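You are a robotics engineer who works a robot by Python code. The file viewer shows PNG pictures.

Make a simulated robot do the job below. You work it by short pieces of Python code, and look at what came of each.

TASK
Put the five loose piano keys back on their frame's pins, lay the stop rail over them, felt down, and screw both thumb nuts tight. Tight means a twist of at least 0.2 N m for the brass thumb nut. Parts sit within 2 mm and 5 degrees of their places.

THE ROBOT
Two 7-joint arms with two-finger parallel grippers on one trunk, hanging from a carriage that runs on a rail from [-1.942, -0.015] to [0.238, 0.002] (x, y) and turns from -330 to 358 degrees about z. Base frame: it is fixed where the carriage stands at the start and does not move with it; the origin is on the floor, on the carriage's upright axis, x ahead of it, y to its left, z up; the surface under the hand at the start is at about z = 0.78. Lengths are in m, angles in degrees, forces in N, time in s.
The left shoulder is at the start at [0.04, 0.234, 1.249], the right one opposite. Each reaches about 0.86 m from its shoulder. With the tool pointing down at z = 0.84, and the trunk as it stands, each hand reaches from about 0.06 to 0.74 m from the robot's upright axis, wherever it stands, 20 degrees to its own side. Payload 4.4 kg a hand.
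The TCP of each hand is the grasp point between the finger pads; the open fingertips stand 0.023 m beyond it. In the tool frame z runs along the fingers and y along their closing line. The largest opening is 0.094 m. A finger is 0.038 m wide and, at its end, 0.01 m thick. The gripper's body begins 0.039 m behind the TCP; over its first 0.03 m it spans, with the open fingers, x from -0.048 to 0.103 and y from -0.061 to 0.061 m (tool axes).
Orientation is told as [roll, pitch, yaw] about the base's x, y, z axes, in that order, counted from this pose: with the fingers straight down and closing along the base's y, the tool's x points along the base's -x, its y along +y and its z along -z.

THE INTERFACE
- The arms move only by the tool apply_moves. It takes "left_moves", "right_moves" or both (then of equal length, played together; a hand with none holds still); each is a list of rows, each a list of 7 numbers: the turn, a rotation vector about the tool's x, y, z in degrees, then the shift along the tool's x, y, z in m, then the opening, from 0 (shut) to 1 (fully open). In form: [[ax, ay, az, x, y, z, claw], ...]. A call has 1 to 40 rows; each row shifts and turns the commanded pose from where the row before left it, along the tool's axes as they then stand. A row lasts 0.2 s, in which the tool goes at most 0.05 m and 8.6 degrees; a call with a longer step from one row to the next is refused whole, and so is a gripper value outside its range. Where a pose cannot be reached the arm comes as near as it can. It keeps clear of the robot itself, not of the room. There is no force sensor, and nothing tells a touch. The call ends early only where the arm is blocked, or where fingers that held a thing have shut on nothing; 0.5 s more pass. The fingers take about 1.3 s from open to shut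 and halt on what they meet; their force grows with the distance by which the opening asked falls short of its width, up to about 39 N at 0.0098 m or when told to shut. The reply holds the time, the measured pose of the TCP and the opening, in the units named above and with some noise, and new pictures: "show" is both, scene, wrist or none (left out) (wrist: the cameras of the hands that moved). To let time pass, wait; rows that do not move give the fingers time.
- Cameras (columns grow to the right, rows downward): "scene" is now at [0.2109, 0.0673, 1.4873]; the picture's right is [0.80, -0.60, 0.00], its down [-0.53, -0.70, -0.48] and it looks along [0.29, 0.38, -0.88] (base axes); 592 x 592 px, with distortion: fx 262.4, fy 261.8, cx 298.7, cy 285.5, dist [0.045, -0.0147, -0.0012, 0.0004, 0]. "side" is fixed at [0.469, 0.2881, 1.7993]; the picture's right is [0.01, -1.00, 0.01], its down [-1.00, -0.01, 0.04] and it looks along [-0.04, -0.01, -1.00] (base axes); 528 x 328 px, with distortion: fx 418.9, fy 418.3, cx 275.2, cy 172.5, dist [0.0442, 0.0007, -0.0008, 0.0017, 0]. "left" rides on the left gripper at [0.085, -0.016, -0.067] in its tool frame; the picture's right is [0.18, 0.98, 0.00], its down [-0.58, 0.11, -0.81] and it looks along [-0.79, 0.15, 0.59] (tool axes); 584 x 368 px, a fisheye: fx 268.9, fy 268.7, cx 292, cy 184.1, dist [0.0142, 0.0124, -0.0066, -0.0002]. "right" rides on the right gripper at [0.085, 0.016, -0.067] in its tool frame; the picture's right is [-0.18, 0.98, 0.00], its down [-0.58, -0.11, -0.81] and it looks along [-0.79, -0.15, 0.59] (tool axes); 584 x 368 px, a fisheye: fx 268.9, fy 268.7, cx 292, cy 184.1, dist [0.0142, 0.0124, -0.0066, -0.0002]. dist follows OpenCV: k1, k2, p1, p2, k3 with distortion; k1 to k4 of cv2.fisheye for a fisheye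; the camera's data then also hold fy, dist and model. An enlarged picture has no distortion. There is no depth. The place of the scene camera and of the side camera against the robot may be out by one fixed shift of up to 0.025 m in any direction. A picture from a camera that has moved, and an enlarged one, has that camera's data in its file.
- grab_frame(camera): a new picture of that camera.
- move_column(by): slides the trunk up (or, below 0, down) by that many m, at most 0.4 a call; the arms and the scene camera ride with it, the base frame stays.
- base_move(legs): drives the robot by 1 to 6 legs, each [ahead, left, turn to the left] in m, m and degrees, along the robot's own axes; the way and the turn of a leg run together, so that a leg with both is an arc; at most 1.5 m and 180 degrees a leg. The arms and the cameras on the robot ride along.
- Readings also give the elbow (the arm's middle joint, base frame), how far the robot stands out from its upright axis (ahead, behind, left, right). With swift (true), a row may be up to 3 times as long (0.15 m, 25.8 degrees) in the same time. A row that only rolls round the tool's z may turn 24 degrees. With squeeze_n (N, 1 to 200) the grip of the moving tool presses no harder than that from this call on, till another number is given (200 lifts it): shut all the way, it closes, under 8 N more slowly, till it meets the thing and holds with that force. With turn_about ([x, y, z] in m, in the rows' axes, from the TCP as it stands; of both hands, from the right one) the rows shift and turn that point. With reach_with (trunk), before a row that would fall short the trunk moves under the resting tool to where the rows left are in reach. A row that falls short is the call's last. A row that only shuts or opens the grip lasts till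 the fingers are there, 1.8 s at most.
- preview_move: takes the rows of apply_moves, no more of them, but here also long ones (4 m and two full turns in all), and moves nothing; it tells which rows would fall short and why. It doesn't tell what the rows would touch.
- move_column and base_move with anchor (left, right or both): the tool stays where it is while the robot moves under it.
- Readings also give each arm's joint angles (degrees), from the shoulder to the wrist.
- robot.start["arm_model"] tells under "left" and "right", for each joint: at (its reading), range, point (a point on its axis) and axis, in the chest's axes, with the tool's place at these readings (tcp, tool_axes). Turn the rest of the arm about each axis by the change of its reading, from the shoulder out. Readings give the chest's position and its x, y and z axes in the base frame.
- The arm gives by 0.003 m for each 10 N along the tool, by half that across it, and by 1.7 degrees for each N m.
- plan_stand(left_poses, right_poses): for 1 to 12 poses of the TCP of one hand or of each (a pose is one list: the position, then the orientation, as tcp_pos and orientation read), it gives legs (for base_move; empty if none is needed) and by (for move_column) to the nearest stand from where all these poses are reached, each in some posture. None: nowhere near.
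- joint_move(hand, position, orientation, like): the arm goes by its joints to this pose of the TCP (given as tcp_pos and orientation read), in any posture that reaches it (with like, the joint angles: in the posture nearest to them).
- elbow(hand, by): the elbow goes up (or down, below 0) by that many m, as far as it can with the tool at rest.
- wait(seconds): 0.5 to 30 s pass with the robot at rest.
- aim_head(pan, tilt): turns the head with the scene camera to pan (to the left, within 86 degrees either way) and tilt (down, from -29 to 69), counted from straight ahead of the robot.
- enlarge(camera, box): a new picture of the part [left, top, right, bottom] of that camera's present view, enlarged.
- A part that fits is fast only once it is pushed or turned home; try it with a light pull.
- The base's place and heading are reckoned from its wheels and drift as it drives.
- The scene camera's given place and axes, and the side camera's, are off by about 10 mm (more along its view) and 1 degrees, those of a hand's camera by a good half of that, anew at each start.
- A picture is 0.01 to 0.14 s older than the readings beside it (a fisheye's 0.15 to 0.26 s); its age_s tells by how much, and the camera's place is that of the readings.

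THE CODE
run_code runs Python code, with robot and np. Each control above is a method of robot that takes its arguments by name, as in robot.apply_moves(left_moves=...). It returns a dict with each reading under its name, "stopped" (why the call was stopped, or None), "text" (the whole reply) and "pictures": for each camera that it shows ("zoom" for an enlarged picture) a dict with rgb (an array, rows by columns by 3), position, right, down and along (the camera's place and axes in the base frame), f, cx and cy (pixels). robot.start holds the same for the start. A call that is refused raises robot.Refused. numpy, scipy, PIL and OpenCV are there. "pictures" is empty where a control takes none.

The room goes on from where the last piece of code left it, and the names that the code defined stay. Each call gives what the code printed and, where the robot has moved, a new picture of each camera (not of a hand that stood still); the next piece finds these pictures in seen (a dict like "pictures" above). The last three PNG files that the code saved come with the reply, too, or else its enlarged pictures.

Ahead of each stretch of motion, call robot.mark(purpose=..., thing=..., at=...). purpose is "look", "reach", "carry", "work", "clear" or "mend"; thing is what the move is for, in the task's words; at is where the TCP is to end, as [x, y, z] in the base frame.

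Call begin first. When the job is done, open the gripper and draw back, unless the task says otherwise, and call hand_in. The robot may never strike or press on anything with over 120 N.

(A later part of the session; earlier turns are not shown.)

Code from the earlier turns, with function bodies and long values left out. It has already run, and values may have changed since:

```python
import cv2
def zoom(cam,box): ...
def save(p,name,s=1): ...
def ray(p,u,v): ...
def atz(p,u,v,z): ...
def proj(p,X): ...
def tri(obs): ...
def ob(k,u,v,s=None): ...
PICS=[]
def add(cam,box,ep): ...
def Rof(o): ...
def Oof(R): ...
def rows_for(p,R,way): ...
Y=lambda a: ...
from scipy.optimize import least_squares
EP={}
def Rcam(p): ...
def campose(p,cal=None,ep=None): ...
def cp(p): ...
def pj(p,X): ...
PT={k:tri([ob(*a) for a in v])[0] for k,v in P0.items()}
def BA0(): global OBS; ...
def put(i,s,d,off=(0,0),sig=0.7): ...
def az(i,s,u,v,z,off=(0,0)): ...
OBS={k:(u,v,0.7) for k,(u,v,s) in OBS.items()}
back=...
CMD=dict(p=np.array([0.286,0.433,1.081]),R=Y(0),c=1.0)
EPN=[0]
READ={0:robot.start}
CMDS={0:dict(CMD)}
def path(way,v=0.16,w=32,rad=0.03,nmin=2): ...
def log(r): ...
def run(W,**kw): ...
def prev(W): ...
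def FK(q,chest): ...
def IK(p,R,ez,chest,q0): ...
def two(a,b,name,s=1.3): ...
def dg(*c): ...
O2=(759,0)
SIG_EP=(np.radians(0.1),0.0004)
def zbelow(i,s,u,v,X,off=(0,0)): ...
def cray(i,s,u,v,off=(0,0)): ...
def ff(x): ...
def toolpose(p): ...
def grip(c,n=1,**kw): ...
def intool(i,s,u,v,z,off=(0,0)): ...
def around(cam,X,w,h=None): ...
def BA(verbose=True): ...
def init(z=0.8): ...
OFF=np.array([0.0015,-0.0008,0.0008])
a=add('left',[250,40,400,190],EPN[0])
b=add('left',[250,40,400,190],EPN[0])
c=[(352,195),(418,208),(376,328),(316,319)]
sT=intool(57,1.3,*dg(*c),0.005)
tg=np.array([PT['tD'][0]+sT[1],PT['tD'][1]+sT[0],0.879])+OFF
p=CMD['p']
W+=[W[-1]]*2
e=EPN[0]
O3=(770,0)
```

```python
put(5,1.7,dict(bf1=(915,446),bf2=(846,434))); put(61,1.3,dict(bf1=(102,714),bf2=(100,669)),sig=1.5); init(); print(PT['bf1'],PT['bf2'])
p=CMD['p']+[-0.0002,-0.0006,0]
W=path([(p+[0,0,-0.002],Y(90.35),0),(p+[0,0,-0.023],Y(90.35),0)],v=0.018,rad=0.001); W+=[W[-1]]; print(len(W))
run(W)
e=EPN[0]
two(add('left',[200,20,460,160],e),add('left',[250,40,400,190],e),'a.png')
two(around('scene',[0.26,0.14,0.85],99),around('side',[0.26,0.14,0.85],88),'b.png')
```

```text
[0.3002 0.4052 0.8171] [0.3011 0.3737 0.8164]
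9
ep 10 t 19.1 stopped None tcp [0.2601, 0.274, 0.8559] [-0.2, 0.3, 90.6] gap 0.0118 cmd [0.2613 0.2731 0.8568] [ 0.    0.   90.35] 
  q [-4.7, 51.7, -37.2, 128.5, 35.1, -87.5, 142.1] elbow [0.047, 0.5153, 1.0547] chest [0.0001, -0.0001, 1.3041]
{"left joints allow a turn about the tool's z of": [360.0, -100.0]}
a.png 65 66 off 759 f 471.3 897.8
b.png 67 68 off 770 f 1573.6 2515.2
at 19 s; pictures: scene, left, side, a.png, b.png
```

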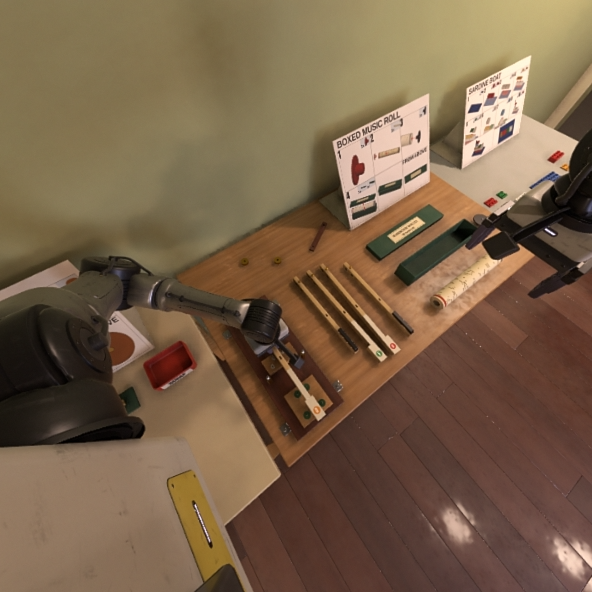

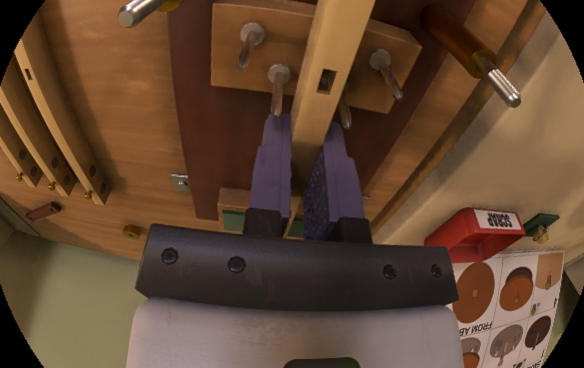

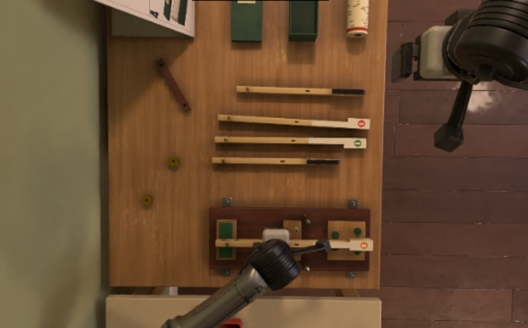

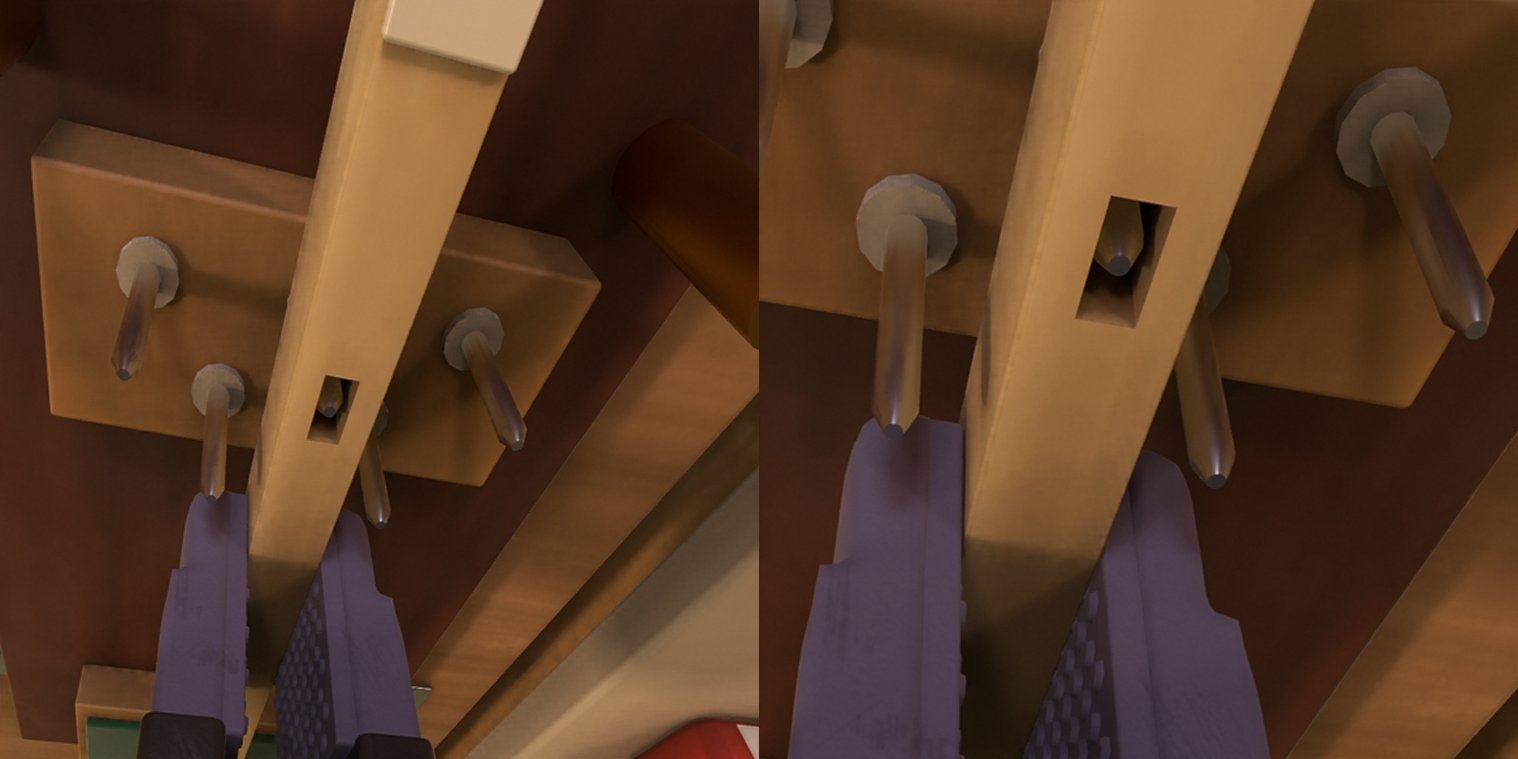

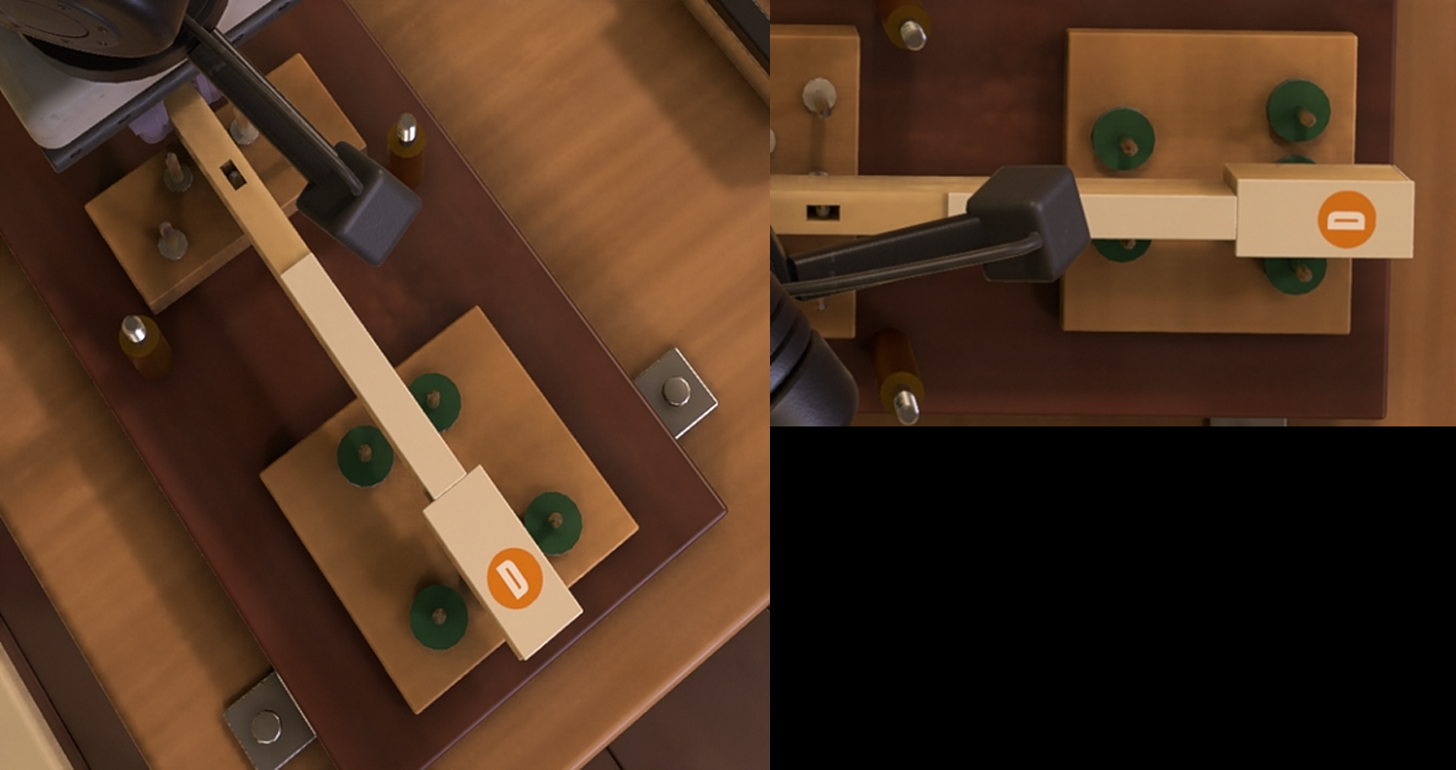

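```python
def tr(*L):
    return tri([(cp(PICS[i]),(u-off[0]+.5)/s-.5,(v-off[1]+.5)/s-.5) for i,s,u,v,off in L])
O0=(0,0)
put(66,1.3,dict(tDs=(894,432),tCs=(1216,481),tC=(1476,329),tD=(1119,266),wDs=(907,230),wC=(1393,131)),off=O2)
put(65,1.3,dict(tE=(123,375),wE=(148,274)))
h=tr((67,1.3,515,578.5,O0),(68,1.3,1346.5,219.5,O3)); print(h)
if abs(h[0][0]-PT['ftD'][0])<0.0009:
    W=path([(CMD['p']+[0.0002,0,-0.0098],Y(90.35),0)],v=0.014); W+=[W[-1]]
    run(W); e=EPN[0]
    two(add('left',[200,20,460,160],e),add('left',[250,40,400,190],e),'a.png')
    two(around('scene',[0.26,0.14,0.85],99),around('side',[0.26,0.14,0.85],88),'b.png')
```

```text
(array([0.2596, 0.072 , 0.8504]), [np.float64(0.00015385731340668084), np.float64(0.00015385731340659123)])
ep 11 t 20.5 stopped None tcp [0.2603, 0.2731, 0.8484] [-0.2, 0.3, 90.6] gap 0.0118 cmd [0.2615 0.2731 0.847 ] [ 0.    0.   90.35] 
  q [-5.0, 51.2, -37.6, 127.2, 34.4, -86.6, 141.5] elbow [0.0439, 0.5148, 1.055] chest [0.0001, -0.0001, 1.3042]
{"left joints allow a turn about the tool's z of": [360.0, -100.0]}
a.png 69 70 off 759 f 471.3 897.8
b.png 71 72 off 770 f 1573.6 2515.2
at 21 s; pictures: scene, left, side, a.png, b.png
```

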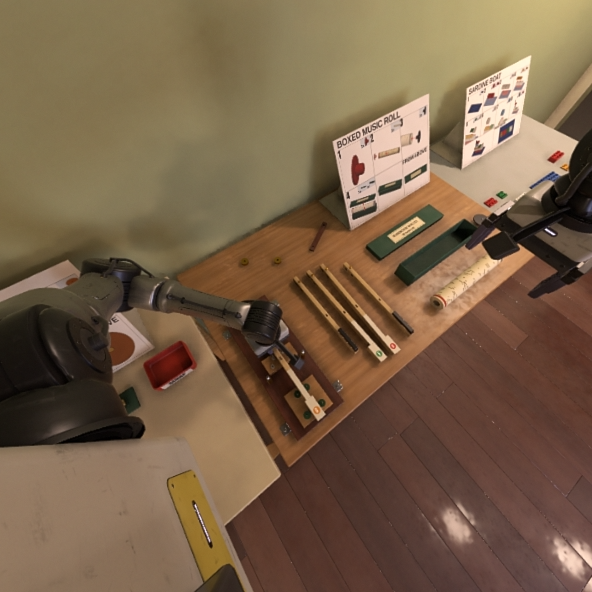

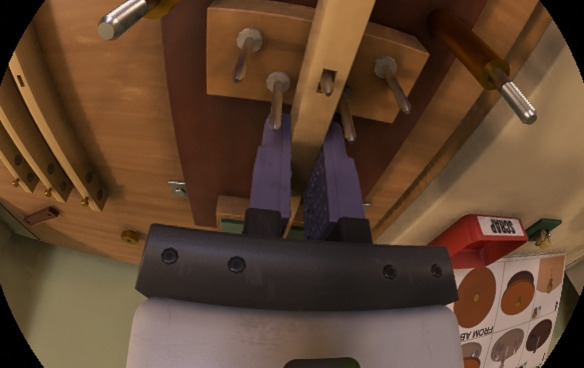

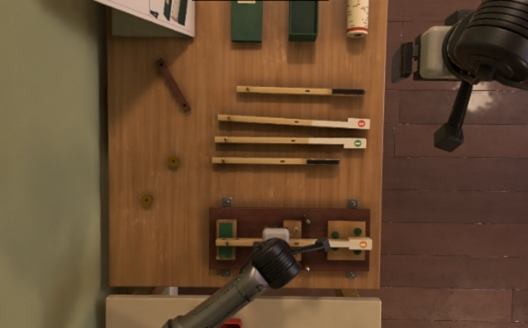

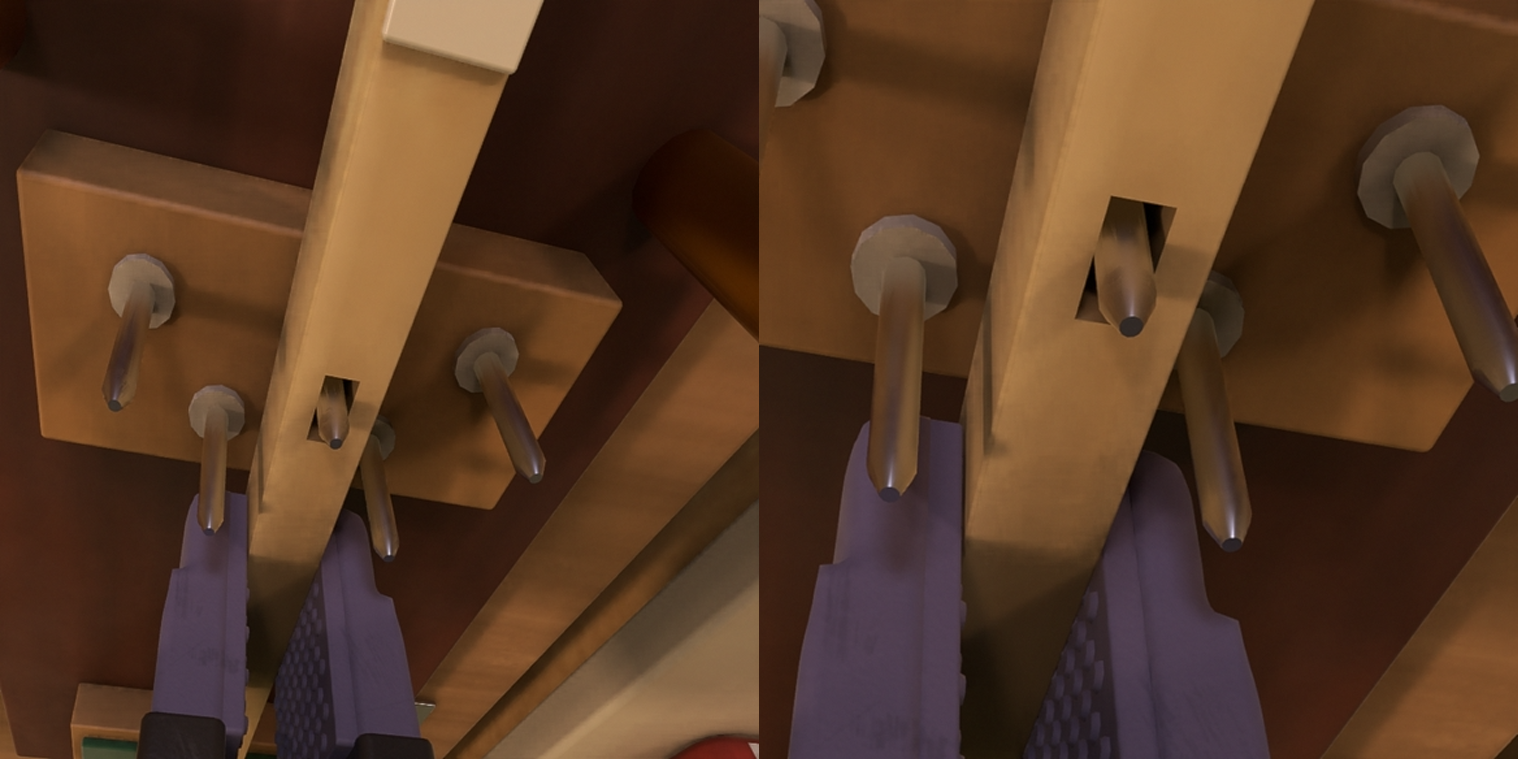

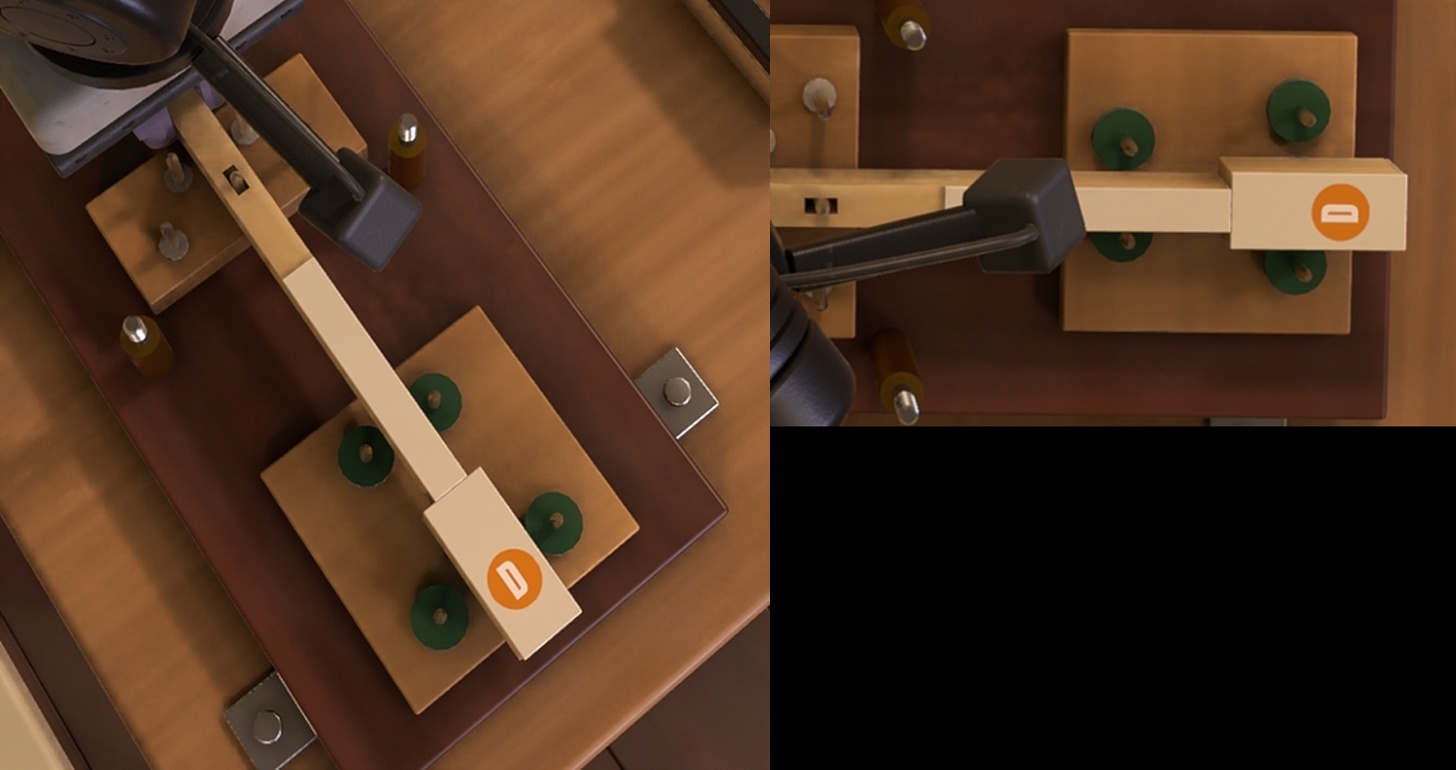

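```python
put(70,1.3,dict(tDs=(890,494),tCs=(1231,544),tC=(1509,393),tD=(1131,326),wDs=(904,272),wC=(1418,171)),off=O2)
put(69,1.3,dict(tE=(115,405),wE=(141,294)))
print(tr((71,1.3,514.5,579.5,O0),(72,1.3,1340.5,212.5,O3)))
robot.mark(purpose='clear',thing='piano key D',at=[0.2615,0.273,0.89])
grip(0.21); e=EPN[0]
two(add('left',[200,20,460,160],e),add('left',[250,40,400,190],e),'a.png')
two(around('scene',[0.26,0.14,0.85],99),around('side',[0.26,0.14,0.85],88),'b.png')
res=BA()
for i in(45,55,60,62,66,70):
    t,R=toolpose(PICS[i]); c=CMDS[PICS[i]['ep']]; print(PICS[i]['ep'],c['p']-t,Oof(c['R'])-Oof(R))
for k in back:
    m=(PT[f'k{k}m']+PT[f'k{k}p'])/2; d=m-PT['sl'+k]; print(k,PT['sl'+k],np.degrees(np.arctan2(d[1],d[0])))
for k in('tC','tCs','tD','tDs','tE'): print(k,PT[k])
```

```text
(array([0.2598, 0.072 , 0.8424]), [np.float64(0.00013926373003706068), np.float64(0.00013926373003704016)])
ep 12 t 21.3 stopped None tcp [0.2618, 0.2732, 0.8474] [-0.2, 0.3, 90.6] gap 0.02 cmd [0.2615 0.2731 0.847 ] [ 0.    0.   90.35] 
  q [-5.0, 51.1, -37.6, 127.0, 34.3, -86.5, 141.5] elbow [0.0439, 0.5148, 1.055] chest [0.0001, -0.0001, 1.3041]
{"left joints allow a turn about the tool's z of": [360.0, -100.0]}
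a.png 73 74 off 759 f 471.3 897.8
b.png 75 76 off 770 f 1573.6 2515.2
side [-0.32 -0.22 -0.5 ] [7.9 0.1 6.8]
scene [-0.45 -0.88 -0.73] [-0.9  2.9 -2.3]
left [-0.04 -0.44 -0.03] [-0.8 -5.7 -7.7]
('left', 0) [ 0.01 -0.01  0.07] [-0.03  0.02  0.17] n 50 med px 0.37
('left', 2) [-0.11 -0.18 -0.05] [ 0.06  0.13 -0.47] n 25 med px 0.68
('left', 3) [ 0.05  0.03 -0.01] [0.85 0.2  0.25] n 11 med px 0.25
('left', 5) [-0.01 -0.11 -0.14] [-1.46  0.94 -0.4 ] n 12 med px 0.61
('left', 6) [ 0.06 -0.01 -0.  ] [-0.16 -0.12  0.9 ] n 5 med px 0.3
('left', 8) [-0.01  0.09  0.02] [ 0.26 -0.2   0.14] n 6 med px 0.71
('left', 9) [-0.01  0.02 -0.03] [-0.03  0.19 -0.45] n 12 med px 0.73
('left', 10) [ 0.02  0.05 -0.03] [-0.34 -0.25 -0.2 ] n 8 med px 0.44
('left', 11) [0.02 0.01 0.01] [ 0.32  0.12 -0.06] n 8 med px 0.48
('scene', 0) [-0.01 -0.01  0.03] [-0.04 -0.07  0.16] n 50 med px 0.37
('scene', 5) [ 0.01  0.01 -0.02] [ 0.04  0.05 -0.09] n 15 med px 0.35
('scene', 9) [-0. -0.  0.] [ 0.    0.02 -0.06] n 12 med px 0.29
n 258 median px 0.42 worst [(('s9', 64), 1.8), (('kCm', 8), 1.6), (('ivD1', 31), 2.3), (('b2', 0), 1.6), (('ivD1', 8), 1.4), (('tE', 1), 1.3), (('studP', 31), 1.8), (('f1', 31), 5.2)]
4 [0.0022 0.0002 0.0024] [-0.2071 -0.064   0.0969]
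6 [ 0.002  -0.0003  0.0021] [-0.5021  0.0111 -0.1029]
8 [ 0.002  -0.0005  0.0034] [-0.0878 -0.3207 -0.0235]
9 [ 0.0018 -0.0002  0.0026] [-0.1044 -0.3497  0.1516]
10 [0.0024 0.0002 0.003 ] [-0.0826 -0.3427 -0.1298]
11 [ 0.0026 -0.0005  0.0015] [ 0.0002 -0.2145 -0.1393]
D [0.3927 0.2315 0.7988] 90.11172893964786
B1 [0.4473 0.2594 0.7988] 90.16732266470032
E [0.4967 0.2357 0.7988] 90.25887839356584
C [0.5406 0.2288 0.7988] 87.5937675437244
B2 [0.6131 0.2036 0.7988] 89.29375663318886
tC [0.2312 0.2247 0.847 ]
tCs [0.2454 0.2428 0.8471]
tD [0.2596 0.2247 0.8471]
tDs [0.2737 0.2429 0.8471]
tE [0.2879 0.2248 0.8471]
at 21 s; pictures: scene, left, side, a.png, b.png
```

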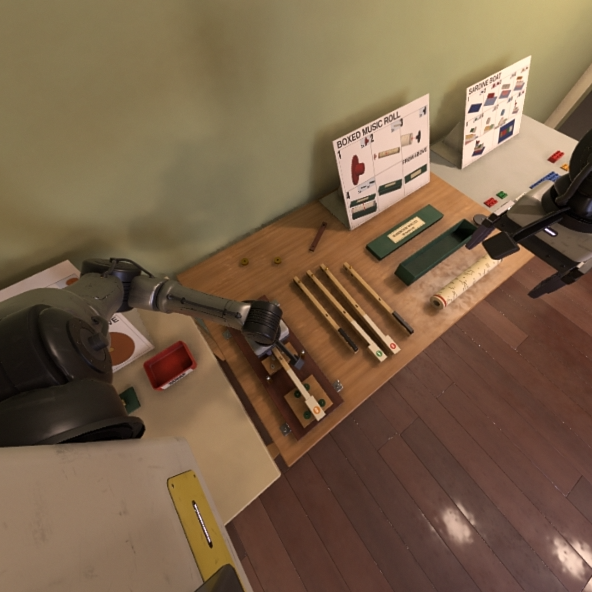

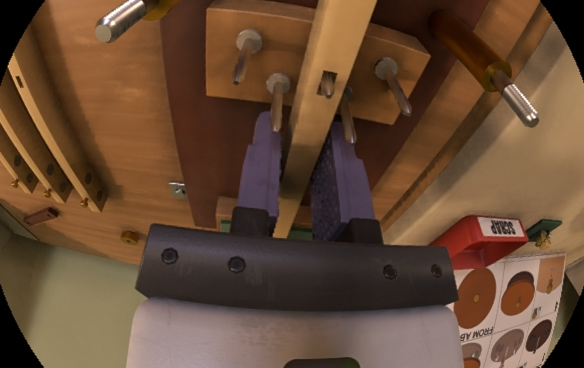

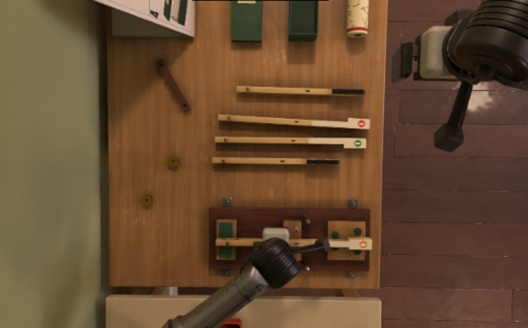

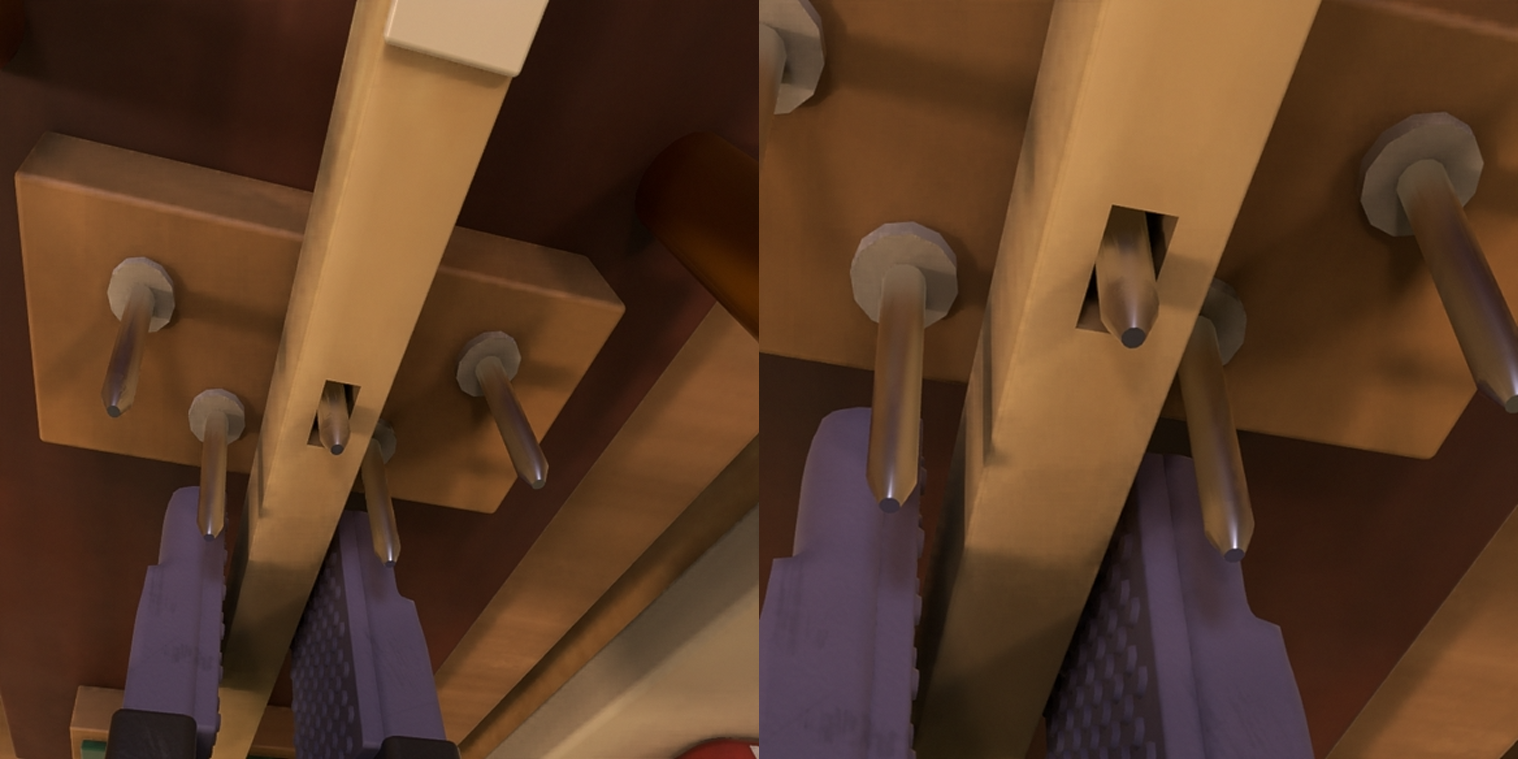

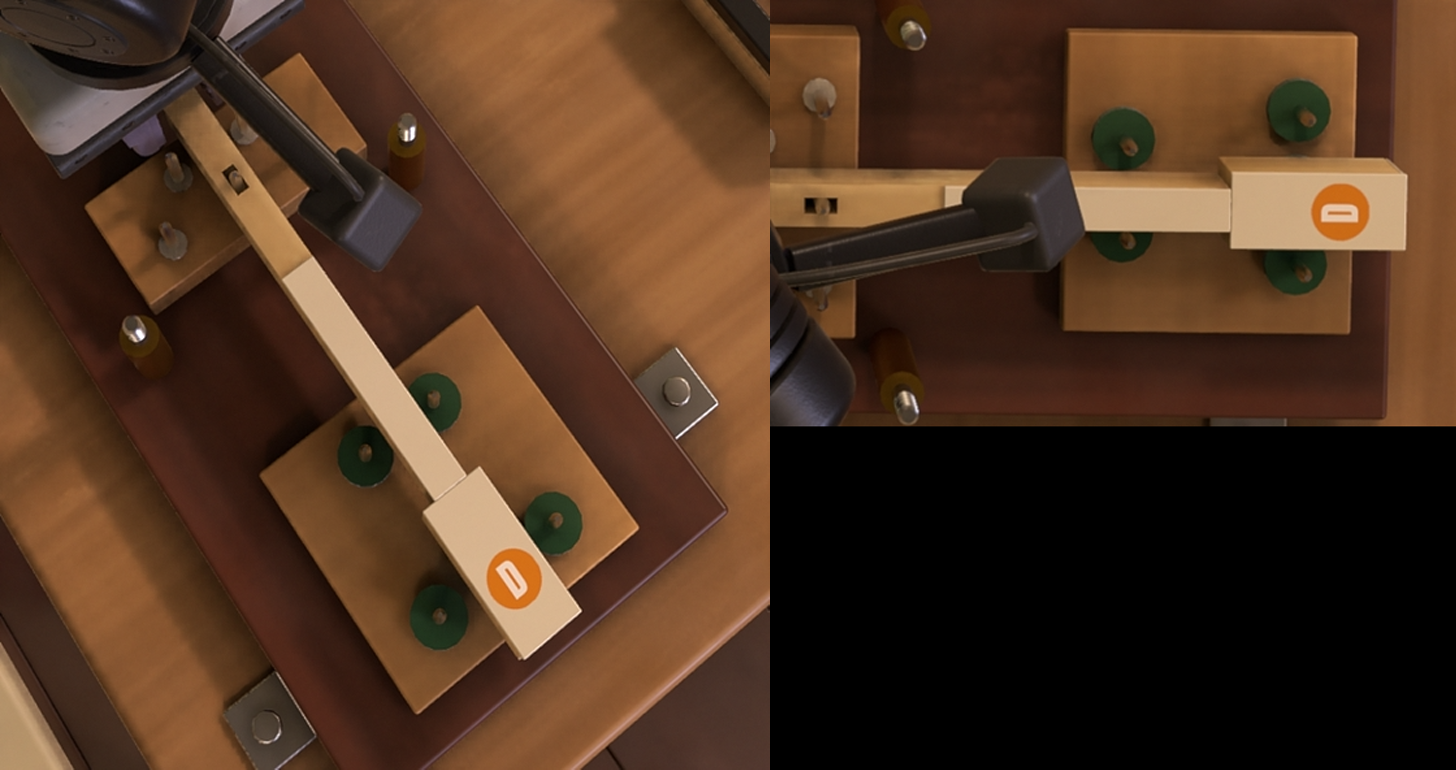

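```python
OFF=np.array([0.002,-0.0003,0.0022])
def keygrasp(k,along=0.049,dz=0.005):
    m=(PT[f'k{k}m']+PT[f'k{k}p'])/2; d=m-PT['sl'+k]; d[2]=0; d/=np.linalg.norm(d)
    return PT['sl'+k]+d*along+[0,0,dz]+OFF, np.degrees(np.arctan2(d[1],d[0]))
g,yw=keygrasp('E'); p=CMD['p']
W=path([([p[0],p[1],0.89],CMD['R'],.21),([g[0],g[1],0.865],Y(yw),.29),(g,Y(yw),.29)],v=0.14,rad=0.025); W+=[W[-1]]; print(g,yw,len(W))
prev(W)
robot.mark(purpose='reach',thing='piano key E',at=g.tolist())
run(W); e=EPN[0]
two(add('left',[250,40,400,190],e),around('scene',[0.26,0.23,0.84],170),'a.png')
```

```text
[0.4985 0.2844 0.806 ] 90.25887839356584 15
every row is in reach
ep 13 t 24.8 stopped None tcp [0.4988, 0.2859, 0.8057] [-0.1, 0.0, 90.6] gap 0.0257 cmd [0.4985 0.2844 0.806 ] [ 0.    0.   90.26] 
  q [25.7, 32.3, -40.3, 81.8, 40.5, -84.8, 118.3] elbow [0.2047, 0.4175, 1.0188] chest [0.0001, -0.0002, 1.3049]
{"left joints allow a turn about the tool's z of": [310.0, -100.0]}
a.png 77 78 off 759 f 897.8 918.1
at 25 s; pictures: scene, left, side, a.png
```

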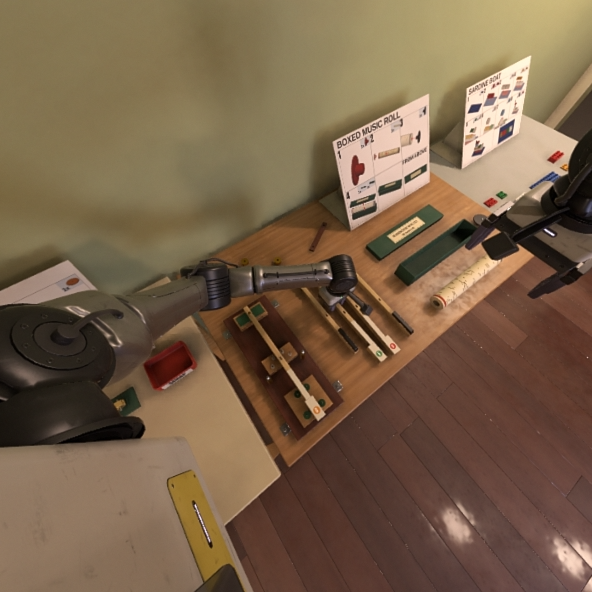

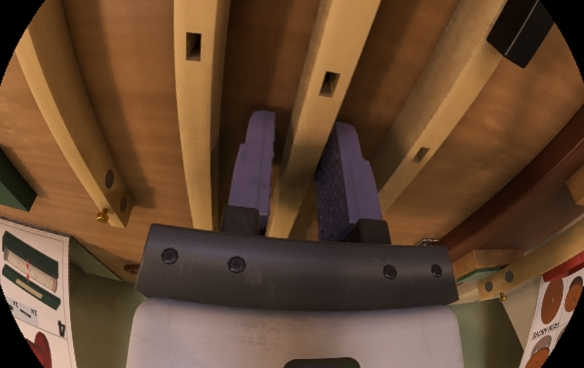

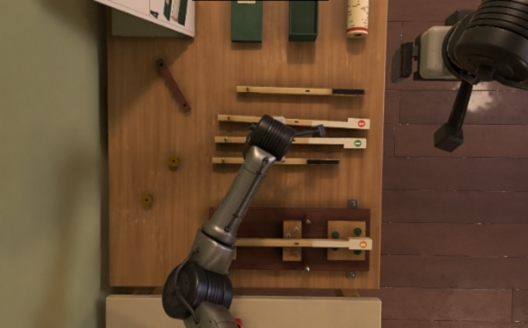

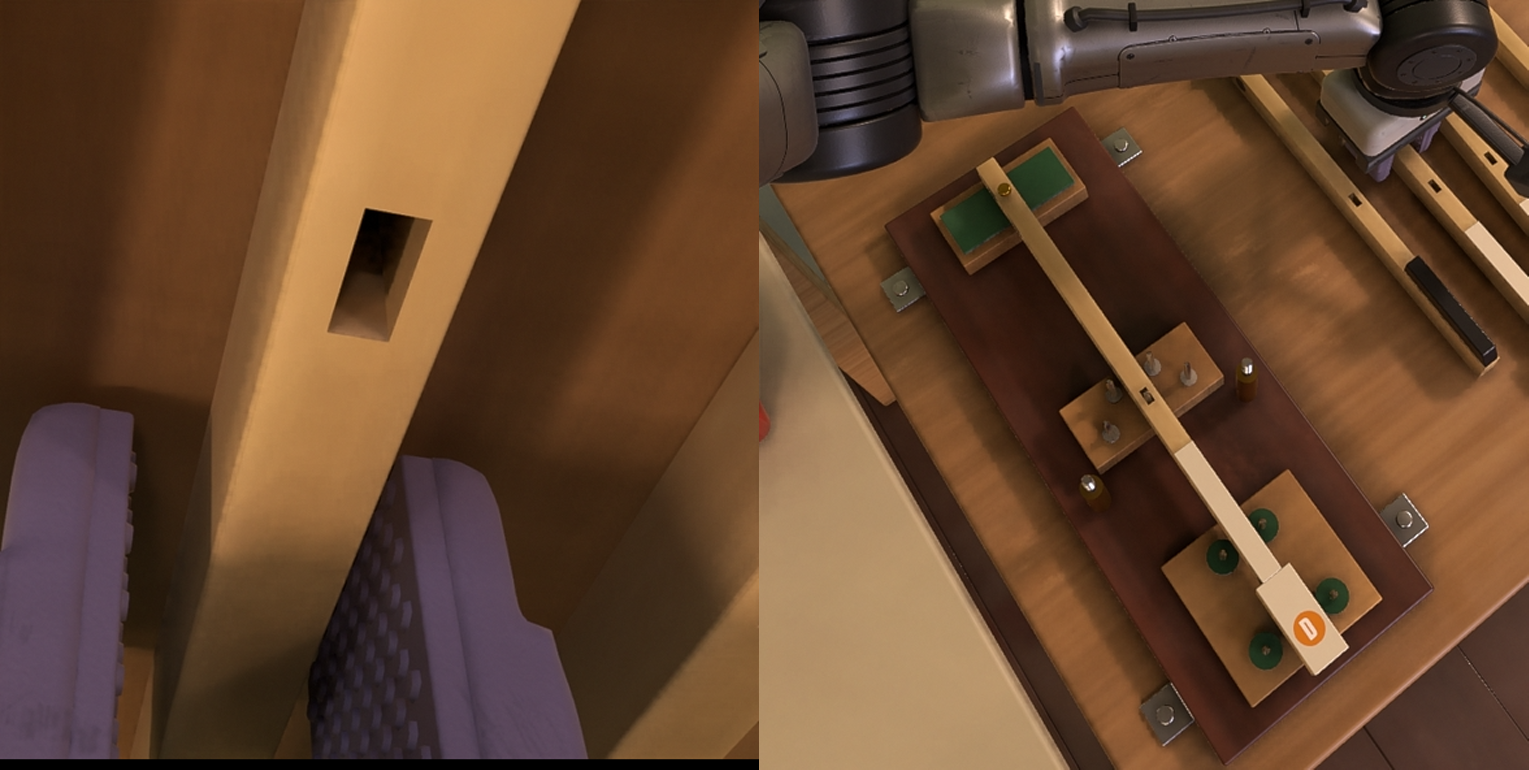

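```python
def gray(p): return cv2.cvtColor(np.ascontiguousarray(p['rgb']),cv2.COLOR_RGB2GRAY).astype(np.float32)
def slot_auto(p,z=0.005):
    T=gray(PICS[57])[140:262,236:330]; m=cv2.matchTemplate(gray(p)[60:340,190:380],T,cv2.TM_CCOEFF_NORMED)
    _,mx,_,l=cv2.minMaxLoc(m); du,dv=l[0]+190-236,l[1]+60-140
    u,v=dg((352,195),(418,208),(376,328),(316,319)); s=intool(p['id'],1.3,u+du*1.3,v+dv*1.3,z); print('slot',round(mx,2),du,dv,s); return s
grip(0.0,2)
a=add('left',[250,40,400,190],EPN[0]); sT=slot_auto(a)
tg=np.array([0.2615+0.0283,0.2732+sT[0]-0.0494,0.879]); p=CMD['p']
W=path([([p[0],p[1],0.865],CMD['R'],0),([0.36,tg[1],0.91],Y(90.35),0),([tg[0],tg[1],0.91],Y(90.35),0),(tg,Y(90.35),0)],v=0.09,rad=0.016); W+=[W[-1]]; print(len(W),tg)
assert 0.011<READ[EPN[0]]['left_finger_gap']<0.013 and abs(sT[0]-0.049)<0.003
robot.mark(purpose='carry',thing='piano key E',at=[float(tg[0]),float(tg[1]),0.848])
run(W); e=EPN[0]
def look():
    e=EPN[0]
    two(add('left',[200,20,460,160],e),add('left',[250,40,400,190],e),'a.png')
    two(add('scene',[254,341,353,440],e),add('side',[288,215,376,270],e),'b.png')
look()
```

```text
ep 14 t 25.9 stopped None tcp [0.4989, 0.2859, 0.8057] [-0.1, 0.0, 90.6] gap 0.012 cmd [0.4985 0.2844 0.806 ] [ 0.    0.   90.26] 
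  q [25.7, 32.3, -40.3, 81.7, 40.5, -84.8, 118.3] elbow [0.2047, 0.4175, 1.0188] chest [0.0001, -0.0001, 1.3049]
{"left joints allow a turn about the tool's z of": [310.0, -100.0]}
slot 0.99 3 17 [0.0477 0.0004 0.005 ]
19 [0.2898 0.2715 0.879 ]
ep 15 t 30.1 stopped None tcp [0.2885, 0.2724, 0.8787] [-0.1, 0.0, 90.6] gap 0.012 cmd [0.2898 0.2715 0.879 ] [ 0.    0.   90.35] 
  q [0.1, 50.2, -35.6, 128.1, 38.7, -92.5, 140.7] elbow [0.0683, 0.5105, 1.0525] chest [0.0001, -0.0001, 1.3044]
{"left joints allow a turn about the tool's z of": [340.0, -100.0]}
a.png 80 81 off 759 f 471.3 897.8
b.png 82 83 off 770 f 1573.6 2499.8
at 30 s; pictures: scene, left, side, a.png, b.png
```

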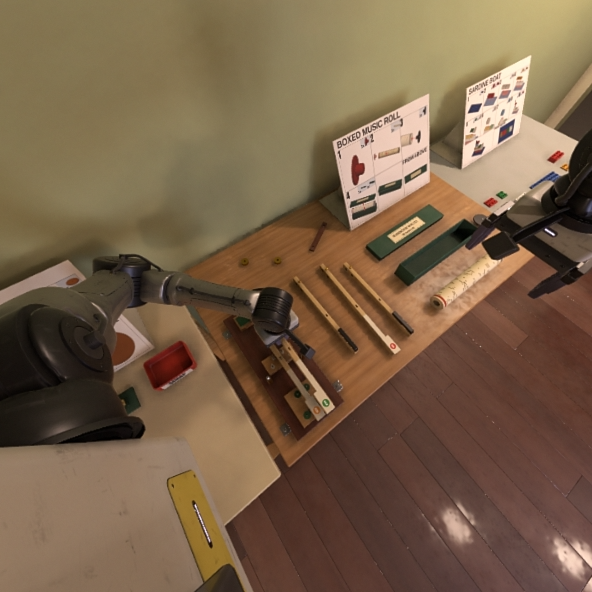

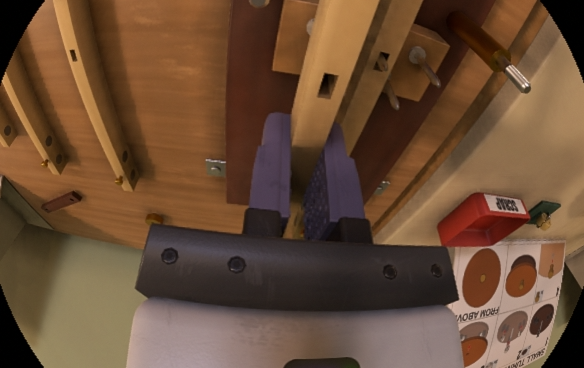

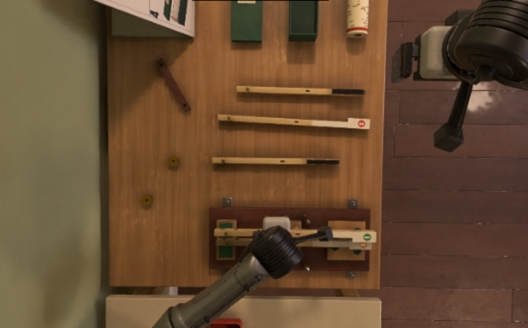

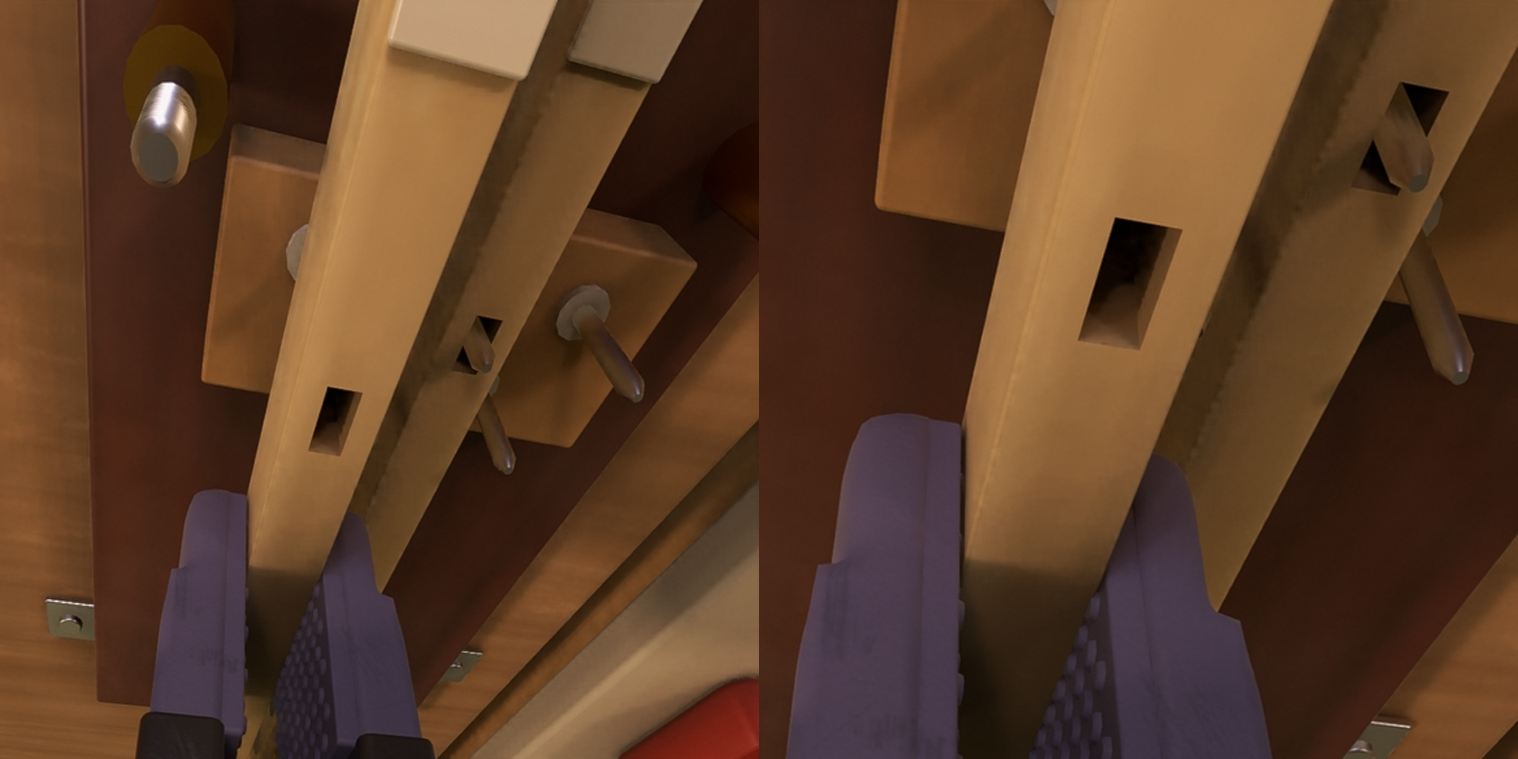

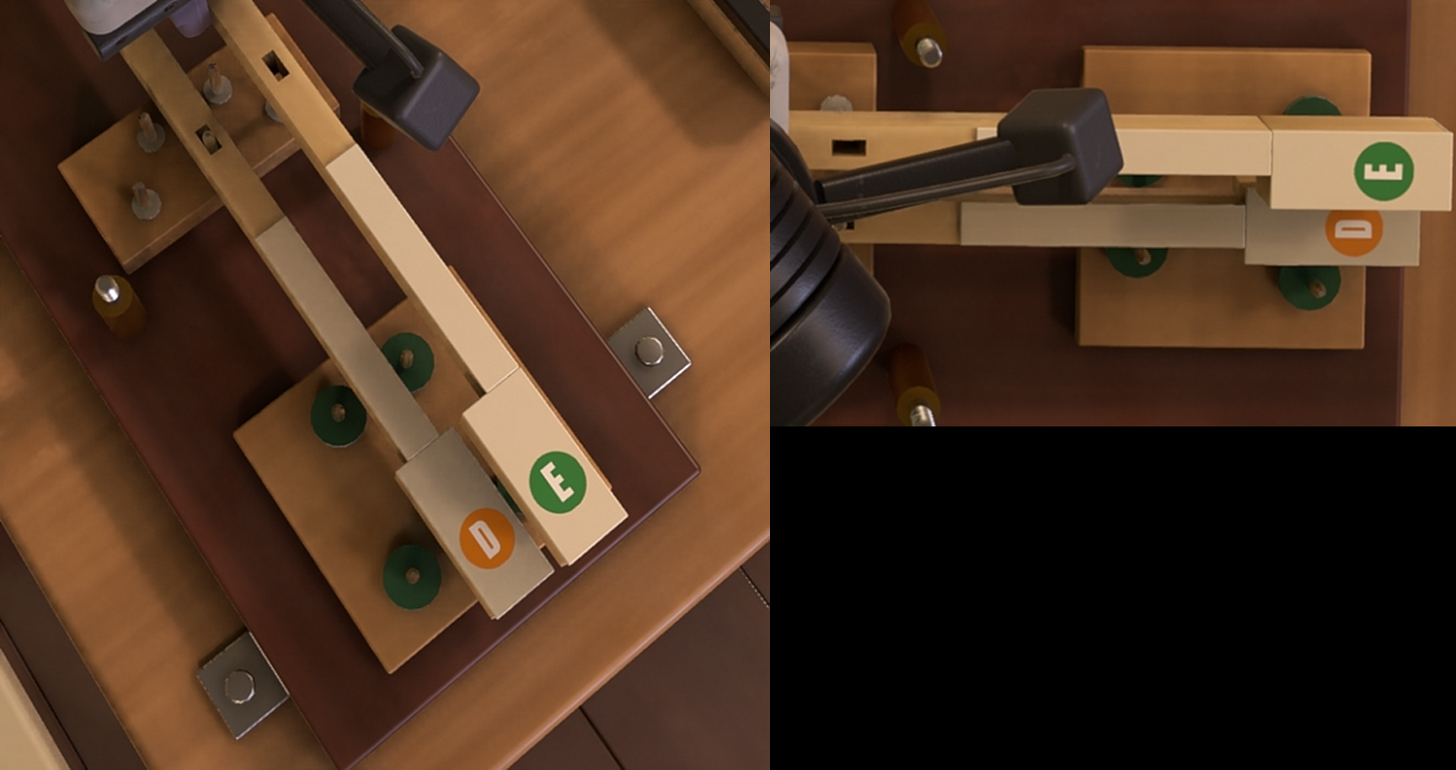

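```python
def resect(cam,ep,k=2):
    L=[(PT[n],PICS[i],o) for (n,i),o in OBS.items() if PICS[i]['cam']==cam and PICS[i]['ep']==ep and n in PT]
    def f(e):
        o,R=campose(L[0][1],None,e); out=[]
        for X,p,(u,v,s) in L:
            c=(X-o)@R; out+=[(p['f']*c[0]/c[2]+p['cx']-u)/s,(p['f']*c[1]/c[2]+p['cy']-v)/s]
        return np.r_[out,e/np.repeat(SIG_EP,3)/k]
    s=least_squares(f,np.zeros(6),x_scale=1e-3); EP[(cam,ep)]=s.x; print('resect',cam,ep,np.degrees(s.x[:3]).round(2),(s.x[3:]*1e3).round(2),'max',np.abs(s.fun[:-6]).max().round(1))
put(80,1.3,dict(tC=(637,398),wC=(583,314),studP=(158,158),tCs=(507,470)),sig=.8)
put(81,1.3,dict(tD=(1417,184),tCs=(1460,378)),off=O2)
put(82,1.3,dict(wC=(146,204),wCs=(150,137),wDs=(217,89),studM=(106,284),gCs=(338,415),gC=(412,576)))
resect('left',15); resect('scene',15)
S=tr((81,1.3,*dg((1115,217),(1183,230),(1140,350),(1078,340)),O2),(82,1.3,*dg((261,58),(273,50),(289,71),(277,80)),O0),(83,1.3,*dg((832,140),(866,140),(866,156),(832,156)),O3))
H=tr((82,1.3,558,482.5,O0),(83,1.3,1384,171,O3))
print(S,PT['tE'],'\n',H,PT['ftE'],tr((82,1.3,487,538,O0),(83,1.3,1354,227.5,O3)),Oof(toolpose(PICS[81])[1]))
```

```text
resect left 15 [ 0.01  0.02 -0.1 ] [ 0.38 -0.29  0.33] max 1.0
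resect scene 15 [-0.01  0.   -0.08] [-0.04  0.1  -0.22] max 0.6
(array([0.2881, 0.2241, 0.8728]), [np.float64(0.0004319706408520518), np.float64(0.0005652421531328983), np.float64(0.0004955468651501968)]) [0.2879 0.2248 0.8471] 
 (array([0.2839, 0.0714, 0.8753]), [np.float64(0.00020909927674729972), np.float64(0.00020909927674729449)]) [0.2833 0.0784 0.8229] (array([0.2601, 0.0723, 0.8418]), [np.float64(8.566549470090405e-05), np.float64(8.566549470095814e-05)]) [ 0.096  -0.0612 90.2836]
at 30 s; pictures: none, as the robot has not moved
```

```python
p=CMD['p']+[-0.0001,0.0007,0]
W=path([(p+[0,0,-0.002],Y(90.27),0),(p+[0,0,-0.033],Y(90.27),0)],v=0.02,rad=0.001); W+=[W[-1]]; print(len(W))
run(W); look()
```

```text
11
ep 16 t 32.5 stopped None tcp [0.2882, 0.2728, 0.8465] [0.0, 0.0, 90.6] gap 0.012 cmd [0.2897 0.2722 0.846 ] [ 0.    0.   90.27] 
  q [-1.3, 48.5, -37.0, 123.5, 35.8, -88.5, 138.7] elbow [0.0588, 0.5033, 1.0398] chest [0.0001, -0.0001, 1.3044]
{"left joints allow a turn about the tool's z of": [340.0, -100.0]}
a.png 84 85 off 759 f 471.3 897.8
b.png 86 87 off 770 f 1573.6 2499.8
at 33 s; pictures: scene, left, side, a.png, b.png
```

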